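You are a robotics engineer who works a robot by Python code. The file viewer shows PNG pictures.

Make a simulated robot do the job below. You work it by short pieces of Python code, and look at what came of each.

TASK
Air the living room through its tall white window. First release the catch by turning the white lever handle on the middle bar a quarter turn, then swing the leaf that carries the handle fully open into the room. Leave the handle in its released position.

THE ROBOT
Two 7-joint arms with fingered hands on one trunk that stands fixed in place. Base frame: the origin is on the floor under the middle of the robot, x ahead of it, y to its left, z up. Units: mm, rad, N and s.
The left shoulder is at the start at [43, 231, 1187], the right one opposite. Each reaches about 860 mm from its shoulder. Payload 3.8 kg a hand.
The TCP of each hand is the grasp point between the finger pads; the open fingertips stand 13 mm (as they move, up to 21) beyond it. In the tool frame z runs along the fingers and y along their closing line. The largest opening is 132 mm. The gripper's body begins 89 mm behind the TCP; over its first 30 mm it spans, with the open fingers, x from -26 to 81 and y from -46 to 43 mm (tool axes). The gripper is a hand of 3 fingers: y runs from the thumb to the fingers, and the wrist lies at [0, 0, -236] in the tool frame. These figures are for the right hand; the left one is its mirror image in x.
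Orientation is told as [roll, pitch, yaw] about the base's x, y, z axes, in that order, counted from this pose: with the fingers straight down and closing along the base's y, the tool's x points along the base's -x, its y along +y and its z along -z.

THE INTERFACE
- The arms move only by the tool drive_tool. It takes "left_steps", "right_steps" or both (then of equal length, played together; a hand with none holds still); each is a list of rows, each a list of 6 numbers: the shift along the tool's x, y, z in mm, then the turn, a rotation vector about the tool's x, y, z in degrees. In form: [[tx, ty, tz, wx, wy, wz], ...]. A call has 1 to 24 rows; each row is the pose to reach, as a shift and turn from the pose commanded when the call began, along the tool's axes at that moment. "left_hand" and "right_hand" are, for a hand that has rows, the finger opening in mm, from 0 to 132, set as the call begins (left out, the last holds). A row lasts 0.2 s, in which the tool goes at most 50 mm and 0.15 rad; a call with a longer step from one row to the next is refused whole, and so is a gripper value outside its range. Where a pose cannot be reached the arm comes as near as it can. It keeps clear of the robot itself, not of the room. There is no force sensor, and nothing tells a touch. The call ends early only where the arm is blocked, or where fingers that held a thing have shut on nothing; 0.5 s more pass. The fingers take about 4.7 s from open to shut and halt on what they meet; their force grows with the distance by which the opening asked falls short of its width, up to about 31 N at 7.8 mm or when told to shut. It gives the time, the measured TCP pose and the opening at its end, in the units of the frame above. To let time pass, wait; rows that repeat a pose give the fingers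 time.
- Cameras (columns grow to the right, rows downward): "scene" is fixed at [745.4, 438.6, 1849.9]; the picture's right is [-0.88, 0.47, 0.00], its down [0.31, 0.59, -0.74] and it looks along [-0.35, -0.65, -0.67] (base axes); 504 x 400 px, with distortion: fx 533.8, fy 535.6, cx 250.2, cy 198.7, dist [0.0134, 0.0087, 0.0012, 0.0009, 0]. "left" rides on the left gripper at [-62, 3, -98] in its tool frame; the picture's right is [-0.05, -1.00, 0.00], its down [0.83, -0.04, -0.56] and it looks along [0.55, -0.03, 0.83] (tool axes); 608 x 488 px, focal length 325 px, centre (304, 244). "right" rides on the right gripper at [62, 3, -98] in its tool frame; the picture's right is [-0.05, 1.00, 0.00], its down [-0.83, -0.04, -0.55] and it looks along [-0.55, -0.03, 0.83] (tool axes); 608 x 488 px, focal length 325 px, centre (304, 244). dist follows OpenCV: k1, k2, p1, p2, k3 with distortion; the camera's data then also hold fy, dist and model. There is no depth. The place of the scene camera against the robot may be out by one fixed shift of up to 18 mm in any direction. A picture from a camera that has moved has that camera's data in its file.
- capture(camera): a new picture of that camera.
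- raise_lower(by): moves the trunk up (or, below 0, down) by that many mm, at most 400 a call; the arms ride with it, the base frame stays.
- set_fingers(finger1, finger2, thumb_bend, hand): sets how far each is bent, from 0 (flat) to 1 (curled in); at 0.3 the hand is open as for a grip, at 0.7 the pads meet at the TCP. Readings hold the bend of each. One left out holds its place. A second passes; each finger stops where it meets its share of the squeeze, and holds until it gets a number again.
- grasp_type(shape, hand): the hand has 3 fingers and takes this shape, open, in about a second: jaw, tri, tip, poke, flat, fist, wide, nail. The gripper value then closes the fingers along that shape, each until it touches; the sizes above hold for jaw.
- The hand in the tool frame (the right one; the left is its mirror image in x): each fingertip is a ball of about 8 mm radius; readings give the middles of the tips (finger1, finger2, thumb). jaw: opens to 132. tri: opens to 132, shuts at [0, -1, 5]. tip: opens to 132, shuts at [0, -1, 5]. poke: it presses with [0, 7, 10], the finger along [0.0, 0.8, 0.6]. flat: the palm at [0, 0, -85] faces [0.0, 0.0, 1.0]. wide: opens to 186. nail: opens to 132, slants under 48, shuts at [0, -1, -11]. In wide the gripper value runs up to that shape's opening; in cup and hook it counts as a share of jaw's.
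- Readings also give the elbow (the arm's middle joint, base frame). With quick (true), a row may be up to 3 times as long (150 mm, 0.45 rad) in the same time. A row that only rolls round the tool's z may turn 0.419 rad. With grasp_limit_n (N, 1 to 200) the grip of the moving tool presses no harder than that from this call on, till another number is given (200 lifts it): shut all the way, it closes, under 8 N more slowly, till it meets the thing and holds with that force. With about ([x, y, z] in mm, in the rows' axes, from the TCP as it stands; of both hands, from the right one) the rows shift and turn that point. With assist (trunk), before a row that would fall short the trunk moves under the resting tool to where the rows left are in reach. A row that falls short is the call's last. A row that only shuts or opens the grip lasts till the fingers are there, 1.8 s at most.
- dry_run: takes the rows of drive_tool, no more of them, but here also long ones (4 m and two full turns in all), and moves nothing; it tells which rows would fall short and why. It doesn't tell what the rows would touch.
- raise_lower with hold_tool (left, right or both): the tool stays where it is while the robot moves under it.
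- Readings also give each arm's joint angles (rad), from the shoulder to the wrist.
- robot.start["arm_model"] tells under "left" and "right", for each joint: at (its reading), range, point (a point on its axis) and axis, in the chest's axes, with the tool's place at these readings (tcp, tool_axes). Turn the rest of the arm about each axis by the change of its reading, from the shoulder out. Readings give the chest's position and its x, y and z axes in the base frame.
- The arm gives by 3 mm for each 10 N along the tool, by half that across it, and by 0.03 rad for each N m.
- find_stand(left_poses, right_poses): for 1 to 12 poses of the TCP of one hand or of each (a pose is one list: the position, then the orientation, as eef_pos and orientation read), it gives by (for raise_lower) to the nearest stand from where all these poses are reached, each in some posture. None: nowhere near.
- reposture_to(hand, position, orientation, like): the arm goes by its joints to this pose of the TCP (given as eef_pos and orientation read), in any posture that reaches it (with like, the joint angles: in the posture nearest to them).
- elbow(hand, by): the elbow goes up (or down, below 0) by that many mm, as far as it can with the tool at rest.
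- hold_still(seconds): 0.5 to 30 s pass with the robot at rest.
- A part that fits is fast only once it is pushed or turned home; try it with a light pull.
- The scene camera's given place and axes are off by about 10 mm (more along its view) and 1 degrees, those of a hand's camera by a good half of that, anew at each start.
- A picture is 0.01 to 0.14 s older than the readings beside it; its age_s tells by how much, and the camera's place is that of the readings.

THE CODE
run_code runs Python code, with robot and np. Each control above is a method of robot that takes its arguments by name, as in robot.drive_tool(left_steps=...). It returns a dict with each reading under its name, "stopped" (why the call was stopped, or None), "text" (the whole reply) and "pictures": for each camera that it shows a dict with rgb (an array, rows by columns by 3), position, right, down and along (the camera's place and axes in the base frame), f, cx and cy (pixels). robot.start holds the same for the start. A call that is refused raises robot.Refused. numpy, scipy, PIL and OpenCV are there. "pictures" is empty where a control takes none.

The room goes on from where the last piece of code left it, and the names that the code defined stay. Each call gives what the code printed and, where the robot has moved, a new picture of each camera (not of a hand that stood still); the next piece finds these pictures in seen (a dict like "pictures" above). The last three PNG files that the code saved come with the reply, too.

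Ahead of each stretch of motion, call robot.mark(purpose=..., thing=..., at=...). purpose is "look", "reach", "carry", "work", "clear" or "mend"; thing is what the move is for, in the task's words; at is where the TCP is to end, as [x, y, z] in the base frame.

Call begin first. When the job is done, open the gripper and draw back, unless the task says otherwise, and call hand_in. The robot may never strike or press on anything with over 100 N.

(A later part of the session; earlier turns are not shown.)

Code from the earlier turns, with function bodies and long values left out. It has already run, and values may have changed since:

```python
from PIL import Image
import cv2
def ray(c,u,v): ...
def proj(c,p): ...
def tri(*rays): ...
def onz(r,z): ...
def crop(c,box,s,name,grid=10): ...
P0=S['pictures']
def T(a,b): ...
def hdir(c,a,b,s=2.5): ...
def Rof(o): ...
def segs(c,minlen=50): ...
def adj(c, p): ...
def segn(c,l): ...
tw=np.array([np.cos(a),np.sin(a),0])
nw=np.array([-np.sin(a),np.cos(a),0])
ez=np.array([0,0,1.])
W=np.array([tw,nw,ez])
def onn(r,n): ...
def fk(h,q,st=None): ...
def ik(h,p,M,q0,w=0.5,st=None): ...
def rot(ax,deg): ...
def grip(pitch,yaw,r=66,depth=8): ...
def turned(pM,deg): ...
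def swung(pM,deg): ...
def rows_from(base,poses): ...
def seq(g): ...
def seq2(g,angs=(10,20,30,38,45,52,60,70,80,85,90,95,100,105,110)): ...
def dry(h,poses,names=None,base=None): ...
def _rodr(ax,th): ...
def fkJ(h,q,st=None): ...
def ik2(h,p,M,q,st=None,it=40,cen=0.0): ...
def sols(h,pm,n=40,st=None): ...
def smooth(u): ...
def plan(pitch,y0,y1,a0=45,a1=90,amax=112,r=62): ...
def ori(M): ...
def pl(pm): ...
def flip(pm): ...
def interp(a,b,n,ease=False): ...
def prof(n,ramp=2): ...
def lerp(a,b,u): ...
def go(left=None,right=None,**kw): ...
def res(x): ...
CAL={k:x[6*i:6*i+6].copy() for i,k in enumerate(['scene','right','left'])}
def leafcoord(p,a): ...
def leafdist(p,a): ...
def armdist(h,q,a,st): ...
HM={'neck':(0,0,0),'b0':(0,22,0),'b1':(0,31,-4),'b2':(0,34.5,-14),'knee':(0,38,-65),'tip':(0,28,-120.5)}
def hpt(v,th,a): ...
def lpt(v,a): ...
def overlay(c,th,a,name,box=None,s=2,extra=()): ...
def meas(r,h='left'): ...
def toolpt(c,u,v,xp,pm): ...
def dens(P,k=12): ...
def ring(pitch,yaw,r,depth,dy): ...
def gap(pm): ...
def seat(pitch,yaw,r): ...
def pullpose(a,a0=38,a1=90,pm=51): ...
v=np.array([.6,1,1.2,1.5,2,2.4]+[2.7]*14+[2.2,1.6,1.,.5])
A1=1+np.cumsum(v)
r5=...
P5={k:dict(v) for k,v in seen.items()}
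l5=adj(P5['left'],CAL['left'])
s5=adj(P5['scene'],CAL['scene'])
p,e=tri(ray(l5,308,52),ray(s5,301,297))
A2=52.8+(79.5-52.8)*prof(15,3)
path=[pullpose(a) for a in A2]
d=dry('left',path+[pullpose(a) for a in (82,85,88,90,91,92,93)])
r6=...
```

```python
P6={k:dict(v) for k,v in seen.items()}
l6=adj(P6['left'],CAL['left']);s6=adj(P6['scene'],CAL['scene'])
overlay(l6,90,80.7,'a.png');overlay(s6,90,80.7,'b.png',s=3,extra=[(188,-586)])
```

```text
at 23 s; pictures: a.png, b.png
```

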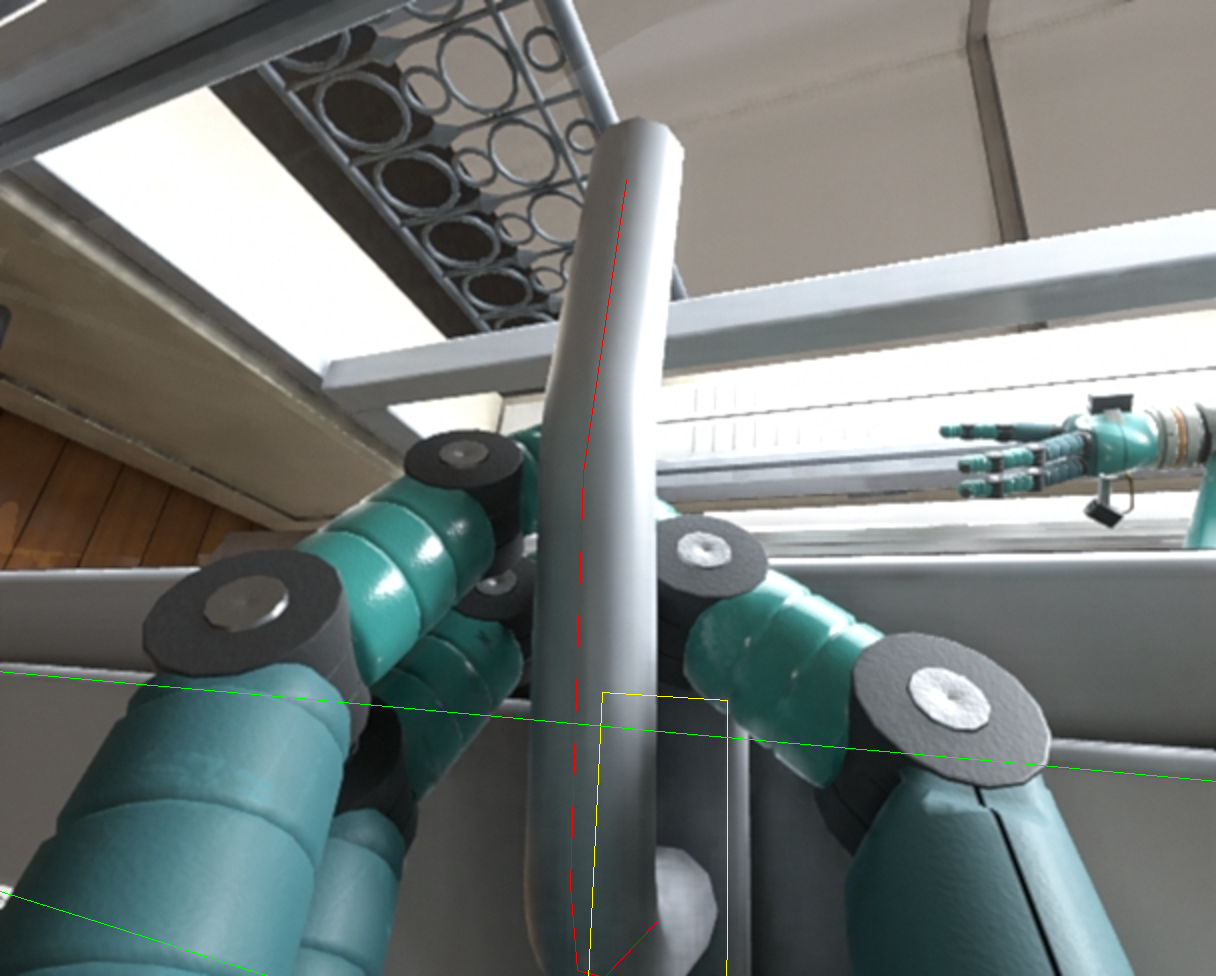

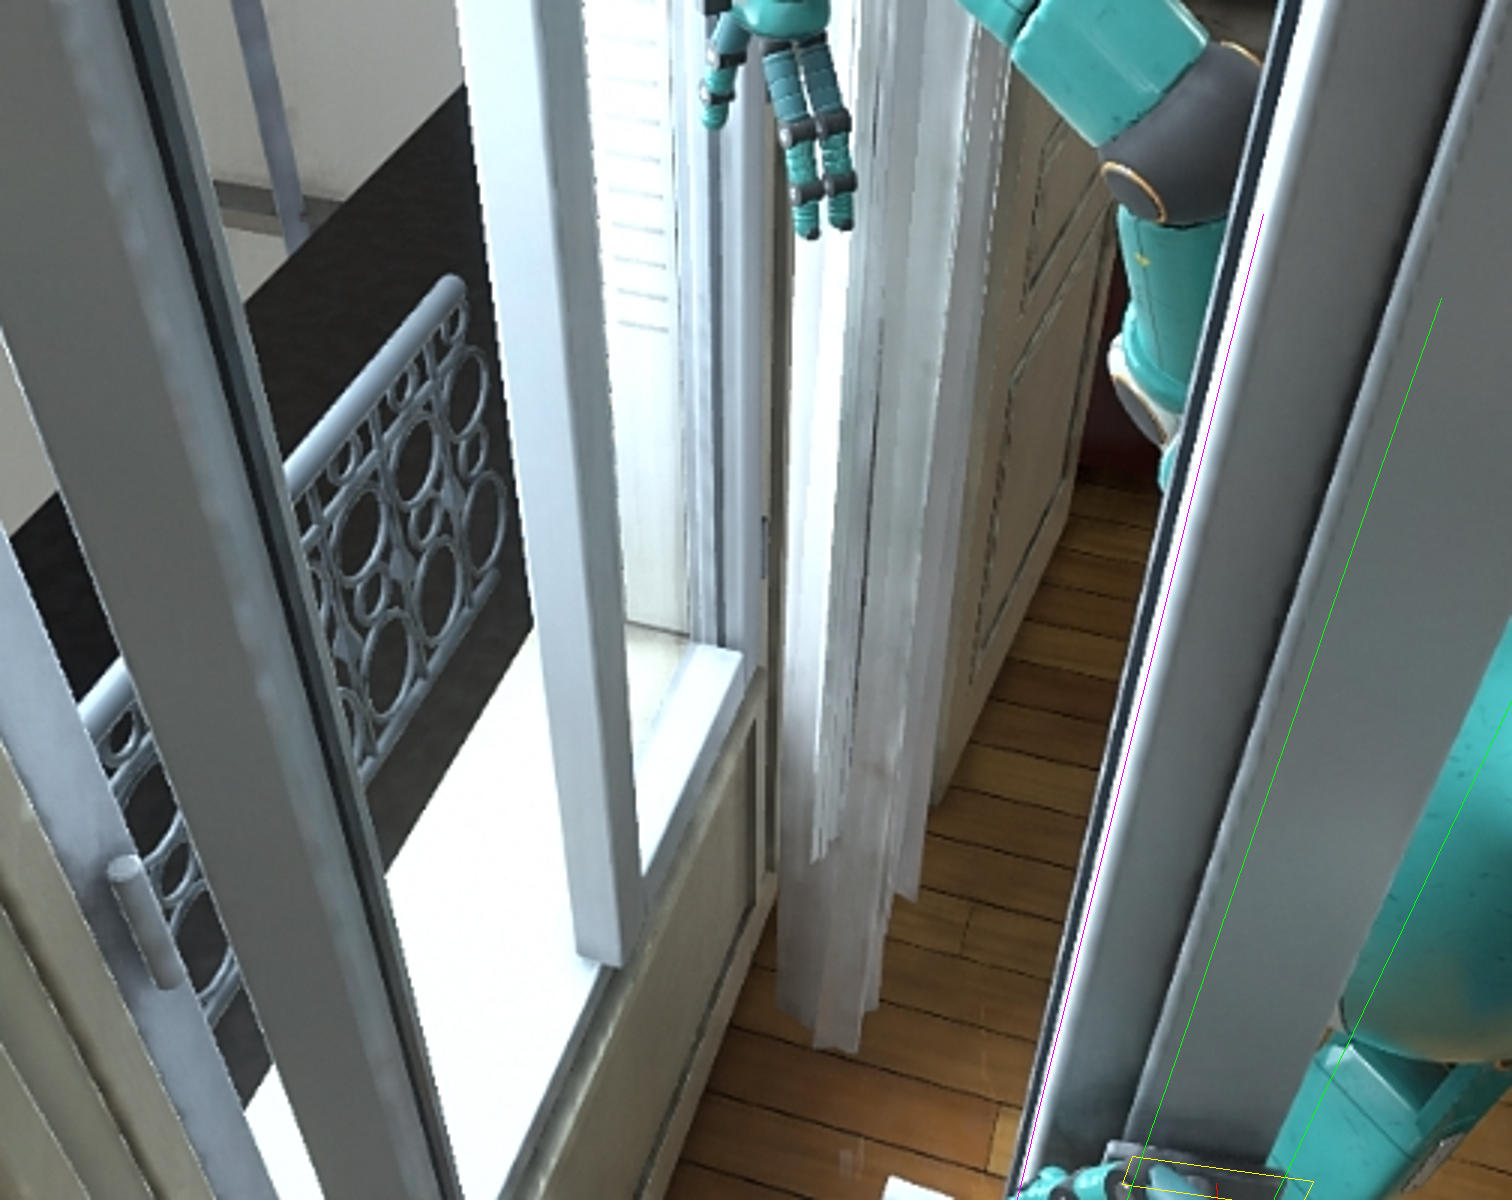

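```python
def load(r,a):
    p,M=meas(r);nn=rot(-ez,a)@nw;f=r['left_fingertips']
    return float((pullpose(a)[0]-p)@nn),float(f[0][1]-f[2][1])
print('before',load(r5,52.8),load(r6,79.5))
cur=79.5
for tgt,n in ((82,3),(86.5,5),(91.2,5)):
    r7=go(left=[pullpose(cur+(tgt-cur)*u) for u in prof(n,1)]);cur=tgt
    lag,spread=load(r7,cur);print(cur,'lag',lag,'spread',spread)
    if r7['stopped'] or lag>3 or spread>11: break
```

```text
before (1.6556274837308553, 3.1) (-1.2242618254318511, 4.3)
left at [ 527.4  260.8 1237.9] err [-0.661 -0.151  0.735] [-0.158 -0.252  0.038] w 0.0 q [2.265, 1.613, -2.011, 1.445, 0.112, 1.147, -1.819] elbow [171.1, 505.8, 1302.6] tips [[-11.7, 3.9, 5.2], [11.8, 1.8, 4.9], [0.4, -0.4, 0.9]]
stopped None clock 24.3 chest [4.7, 0.0, 1159.5]
82 lag 0.5190880504468894 spread 4.3
left at [ 541.9  273.5 1234.7] err [-7.807 -8.004 -2.186] [ 0.211 -0.112 -0.917] w 0.0 q [2.182, 1.515, -1.983, 1.246, 0.159, 1.312, -1.881] elbow [202.4, 491.6, 1297.9] tips [[-11.7, 2.9, 5.2], [11.8, -0.8, 5.1], [0.5, -1.7, 1.3]]
stopped None clock 26.0 chest [3.9, -0.7, 1158.6]
86.5 lag 11.168063466536081 spread 4.6
at 26 s; pictures: scene, left
```

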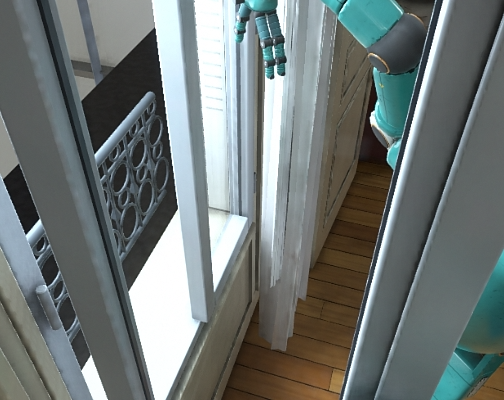

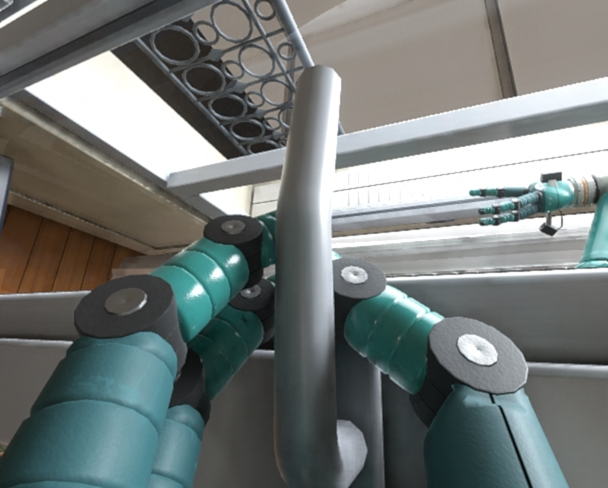

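```python
P7={k:dict(v) for k,v in seen.items()}
l7=adj(P7['left'],CAL['left']);s7=adj(P7['scene'],CAL['scene'])
overlay(l7,90,85.3,'a.png');overlay(s7,90,85.3,'b.png',s=3,extra=[(188,-586)])
def fing(w):
    o=w/2
    return np.concatenate([dens(np.array([(xx,8+o,5),(xx,23+o*.72,-17-o*.12),(xx,36+o*.45,-47-o*.1),(xx,28,-90)])) for xx in (-12.3,12)]+[dens(np.array([(0,-9-o,4),(0,-20.5-o*.78,-18.4-o*.12),(0,-42.6-o*.45,-45-o*.1),(0,-30,-90)]))])
BODY=np.array([(a_,b_,c_) for a_ in (-81,0,45) for b_ in (-46,0,43) for c_ in (-89,-120,-170,-236)])
def clear(pm,w,a=85.3):
    Q=pm[0]+fing(w)@pm[1].T;L=dens(np.array([hpt(np.add(v,(0,0,0)),91,a) for v in HM.values()]),40)+rot(-ez,a)@tw*4
    return round(np.linalg.norm(Q[:,None]-L[None],axis=2).min()-16.5,1),round(min(leafdist(q,a) for q in Q)-9,1),round(min(leafdist(pm[0]+pm[1]@q,a) for q in BODY))
rel=pullpose(84.4)
print([ (w,clear(rel,w)) for w in (0,10,30,50,70)])
nn=rot(-ez,85)@nw;tt=rot(-ez,85)@tw
def away(u):
    return rel[0]+nn*115*u-tt*70*u*u+ez*45*(1.2*u-.2*u*u),rot(ez,24*u)@rel[1]
q=np.array(r7['left_joint angles'])
for u in prof(11):
    q,e=ik2('left',*away(u),q,r7);print(round(u,2),away(u)[0].round(),clear(away(u),50),q,round(e),armdist('left',q,85,r7))
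print(dry('left',[rel]+[away(u) for u in prof(11)]))
```

```text
[(0, (np.float64(1.8), np.float64(8.3), 26)), (10, (np.float64(5.1), np.float64(8.1), 26)), (30, (np.float64(12.9), np.float64(3.9), 26)), (50, (np.float64(21.8), np.float64(-0.3), 26)), (70, (np.float64(30.0), np.float64(-4.5), 26))]
0.04 [ 542.  275. 1239.] (np.float64(20.1), np.float64(4.0), 28) [ 2.213  1.557 -1.993  1.312  0.139  1.234 -1.847] 0 [303, 264, 188, 88]
0.11 [ 547.  282. 1243.] (np.float64(17.9), np.float64(12.6), 34) [ 2.221  1.563 -1.996  1.3    0.133  1.221 -1.831] 0 [304, 267, 193, 94]
0.22 [ 553.  294. 1249.] (np.float64(15.9), np.float64(25.6), 42) [ 2.234  1.574 -2.001  1.285  0.121  1.203 -1.806] 0 [307, 272, 201, 103]
0.33 [ 558.  306. 1254.] (np.float64(19.2), np.float64(38.6), 51) [ 2.248  1.589 -2.007  1.271  0.107  1.186 -1.781] 0 [309, 279, 209, 112]
0.44 [ 562.  320. 1259.] (np.float64(24.9), np.float64(51.6), 61) [ 2.264  1.607 -2.014  1.26   0.09   1.169 -1.755] 0 [313, 287, 218, 121]
0.56 [ 564.  335. 1264.] (np.float64(34.1), np.float64(64.7), 71) [ 2.28   1.627 -2.02   1.251  0.07   1.154 -1.729] 0 [317, 295, 228, 131]
0.67 [ 565.  351. 1269.] (np.float64(45.3), np.float64(77.8), 82) [ 2.298  1.651 -2.027  1.243  0.046  1.141 -1.702] 0 [320, 305, 239, 141]
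0.78 [ 565.  368. 1274.] (np.float64(57.6), np.float64(90.9), 94) [ 2.317  1.676 -2.034  1.234  0.019  1.13  -1.673] 0 [324, 315, 251, 152]
0.89 [ 563.  386. 1278.] (np.float64(70.9), np.float64(104.0), 107) [ 2.337  1.704 -2.04   1.226 -0.011  1.122 -1.644] 0 [328, 326, 263, 165]
0.96 [ 561.  399. 1281.] (np.float64(81.0), np.float64(112.7), 116) [ 2.351  1.725 -2.043  1.22  -0.033  1.118 -1.625] 0 [331, 334, 273, 174]
1.0 [ 560.  405. 1282.] (np.float64(86.3), np.float64(117.1), 121) [ 2.358  1.734 -2.044  1.216 -0.045  1.117 -1.615] 0 [333, 338, 277, 178]
every row is in reach
at 26 s; pictures: scene, a.png, b.png
```

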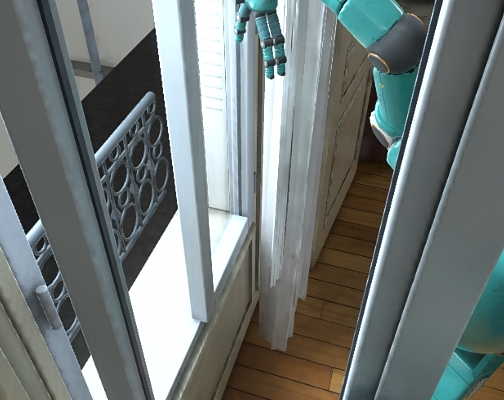

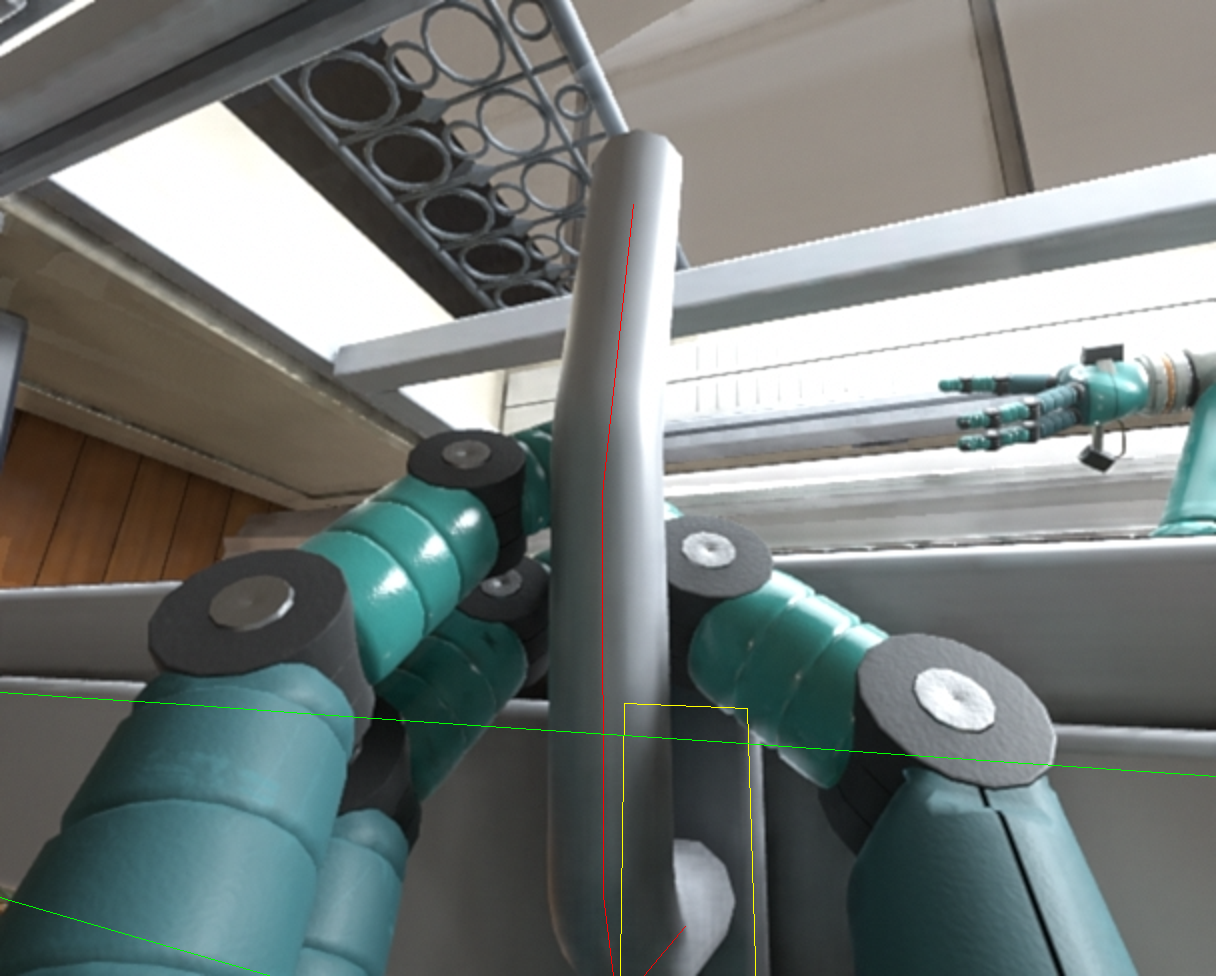

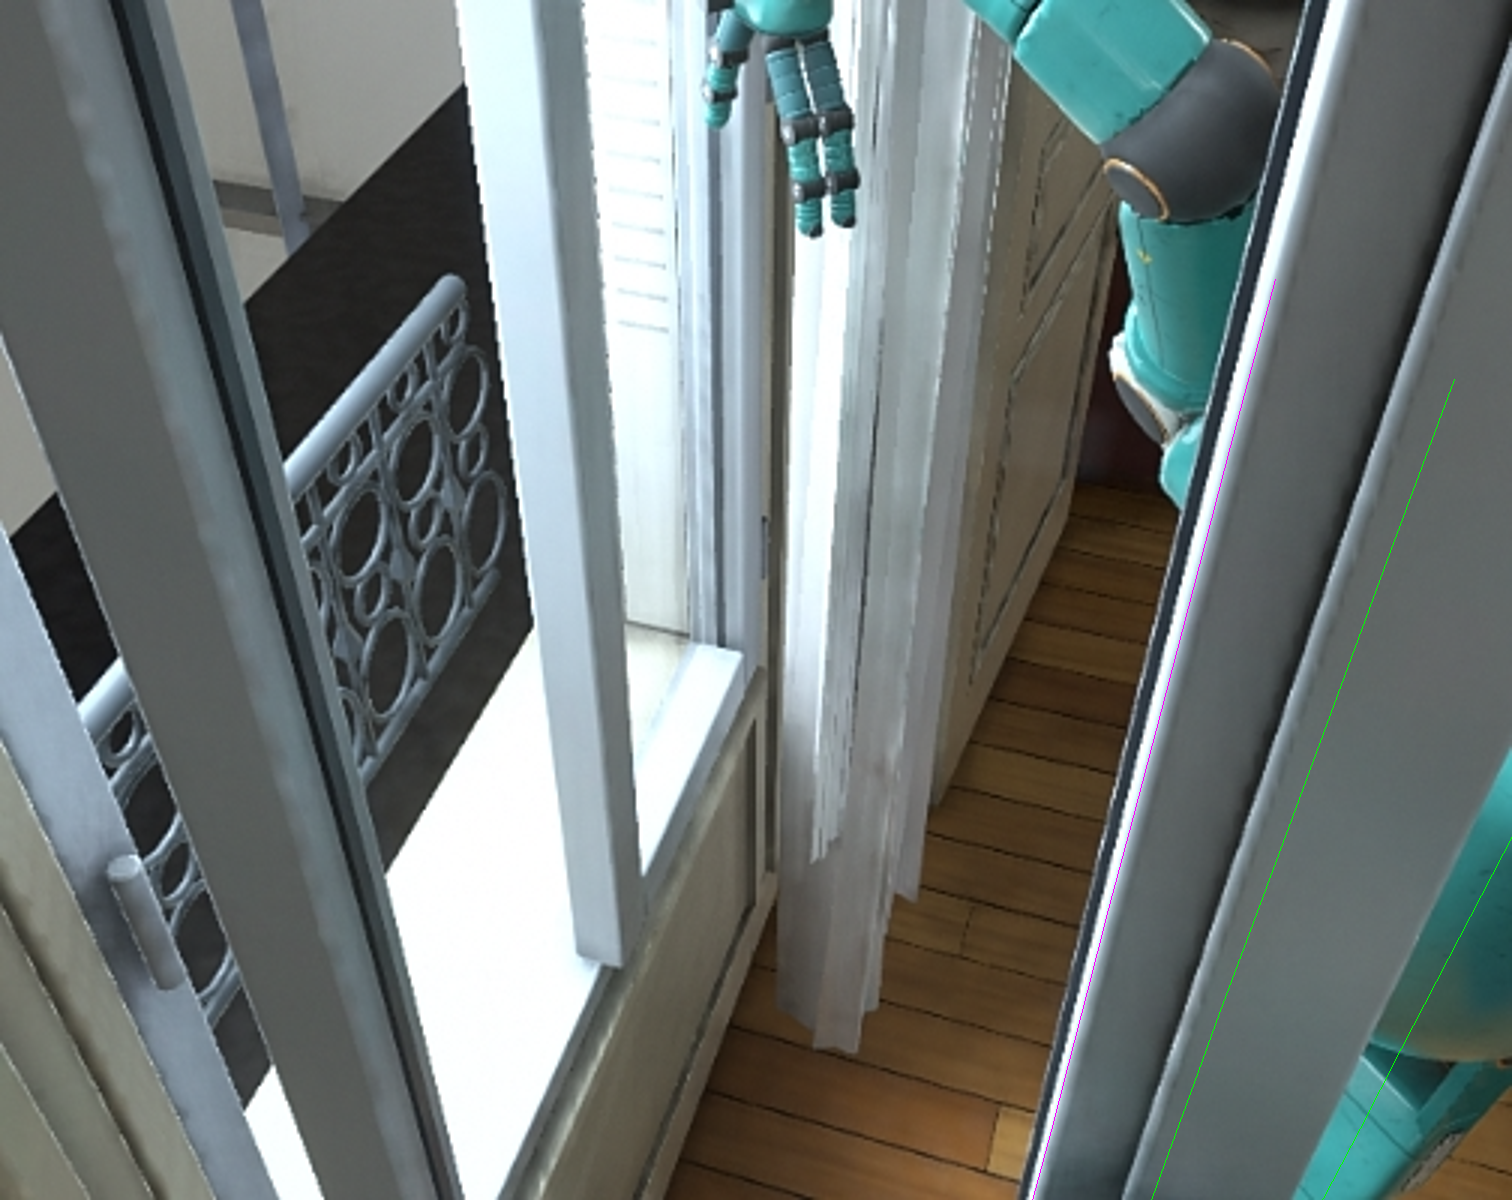

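```python
rel=pullpose(84.7)
def away(u):
    return rel[0]+nn*125*u-tt*70*u*u+ez*(70*u-22*u*u),rot(ez,22*u)@rel[1]
robot.mark(purpose='clear',thing='white lever handle',at=[float(v) for v in away(1)[0]])
r8=go(left=[rel]*6,left_hand=42)
print([clear(away(u),42)[0] for u in prof(12,3)])
```

```text
left at [ 540.8  273.4 1237.2] err [-0.055 -0.087  0.208] [-0.289 -0.036 -0.017] w 40.4 q [2.204, 1.555, -1.983, 1.314, 0.141, 1.248, -1.855] elbow [193.9, 498.2, 1299.6] tips [[-12.6, 29.0, 5.1], [12.1, 29.5, 5.3], [0.3, -28.4, 4.8]]
stopped None clock 27.3 chest [5.9, 0.3, 1157.8]
[np.float64(16.5), np.float64(14.3), np.float64(12.5), np.float64(13.7), np.float64(20.2), np.float64(31.2), np.float64(44.2), np.float64(58.1), np.float64(72.6), np.float64(84.1), np.float64(92.3), np.float64(96.5)]
at 27 s; pictures: scene, left
```

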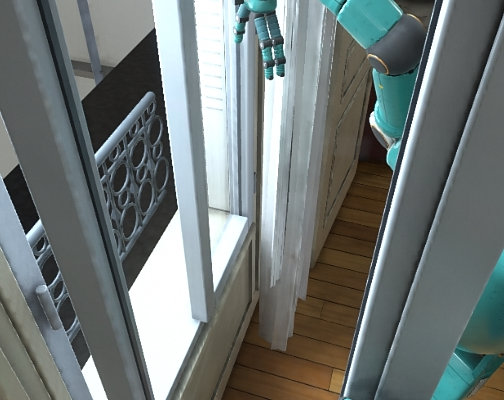

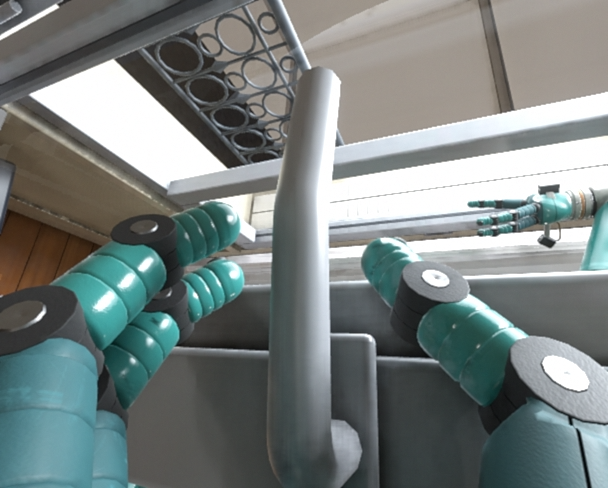

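```python
path=[away(u) for u in prof(12,3)]
d=dry('left',path);print(d)
if 'every row' in d:
    r9=go(left=path,left_hand=132)
```

```text
every row is in reach
left at [ 567.5  414.5 1284.3] err [-0.326  0.309 -0.692] [-0.206  0.215 -0.285] w 131.6 q [2.344, 1.665, -2.086, 1.079, 0.038, 1.232, -1.676] elbow [158.8, 512.3, 1302.2] tips [[-12.0, 74.5, 4.8], [12.8, 74.4, 5.3], [-0.2, -75.2, 4.0]]
stopped None clock 30.1 chest [6.1, 0.3, 1157.4]
at 30 s; pictures: scene, left
```

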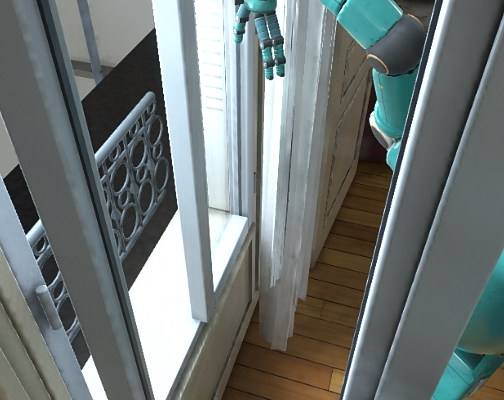

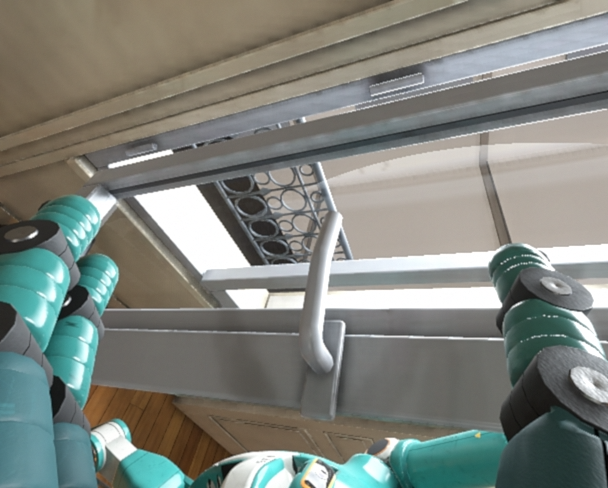

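```python
s9=adj(robot.capture(camera='scene')['pictures']['scene'],CAL['scene'])
l9=adj(robot.capture(camera='left')['pictures']['left'],CAL['left'])
rr=robot.capture(camera='right')['pictures']['right']
overlay(l9,90,85,'a.png',(220,180,420,440),4)
Image.fromarray(np.hstack([P0['right']['rgb'],rr['rgb']])).save('b.png')
def edge(c):
    g_=cv2.cvtColor(c['rgb'],cv2.COLOR_RGB2GRAY).astype(float);o=[]
    for y in (20,100,200,300,380):
        x0=int(440-y*.24)-16;dd=np.diff(g_[y,x0:x0+30]);k=dd.argmax();w=np.maximum(dd[k-1:k+2],0);o.append(round(x0+k+float((w*[-1,0,1]).sum()/w.sum()),1))
    return o
print('80 deg',edge(s6));print('pulled on stop',edge(s7));print('now',edge(s9))
def onleaf(r,n,a=85):
    o,d=r;nn_=rot(-ez,a)@nw;p0=lpt((0,n,0),a);return leafcoord(o+d*((p0-o)@nn_)/(d@nn_),a)
a_=onleaf(ray(l9,344,323),-544.5);b_=onleaf(ray(l9,334,419),-544.5);print(a_,b_,90+np.degrees(np.arctan2(a_[2]-b_[2],a_[0]-b_[0])),onleaf(ray(l9,334,213),-516.5))
```

```text
80 deg [np.float64(428.4), np.float64(408.8), np.float64(384.8), np.float64(360.7), np.float64(341.8)]
pulled on stop [np.float64(437.0), np.float64(416.6), np.float64(391.2), np.float64(366.0), np.float64(346.3)]
now [np.float64(437.0), np.float64(416.6), np.float64(391.2), np.float64(366.0), np.float64(346.3)]
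[ 162.019 -544.5   1258.812] [  94.543 -544.5   1259.355] 89.5386453015087 [ 254.958 -516.5   1246.91 ]
at 30 s; pictures: a.png, b.png
```

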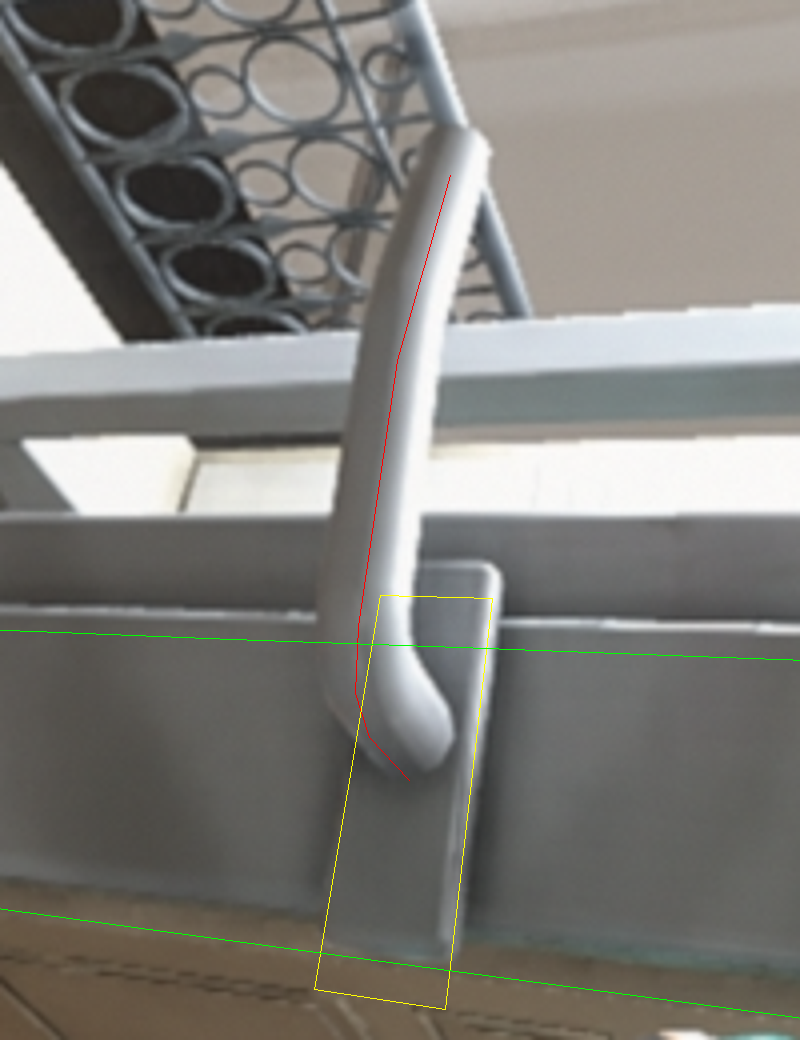

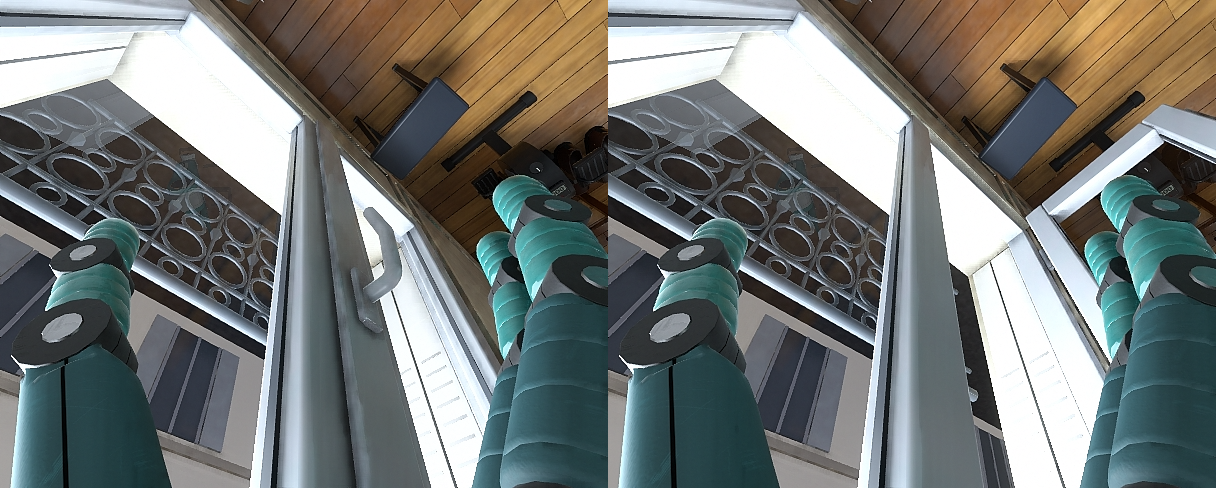

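Request:
hand_in()

```text
Handed in.
```

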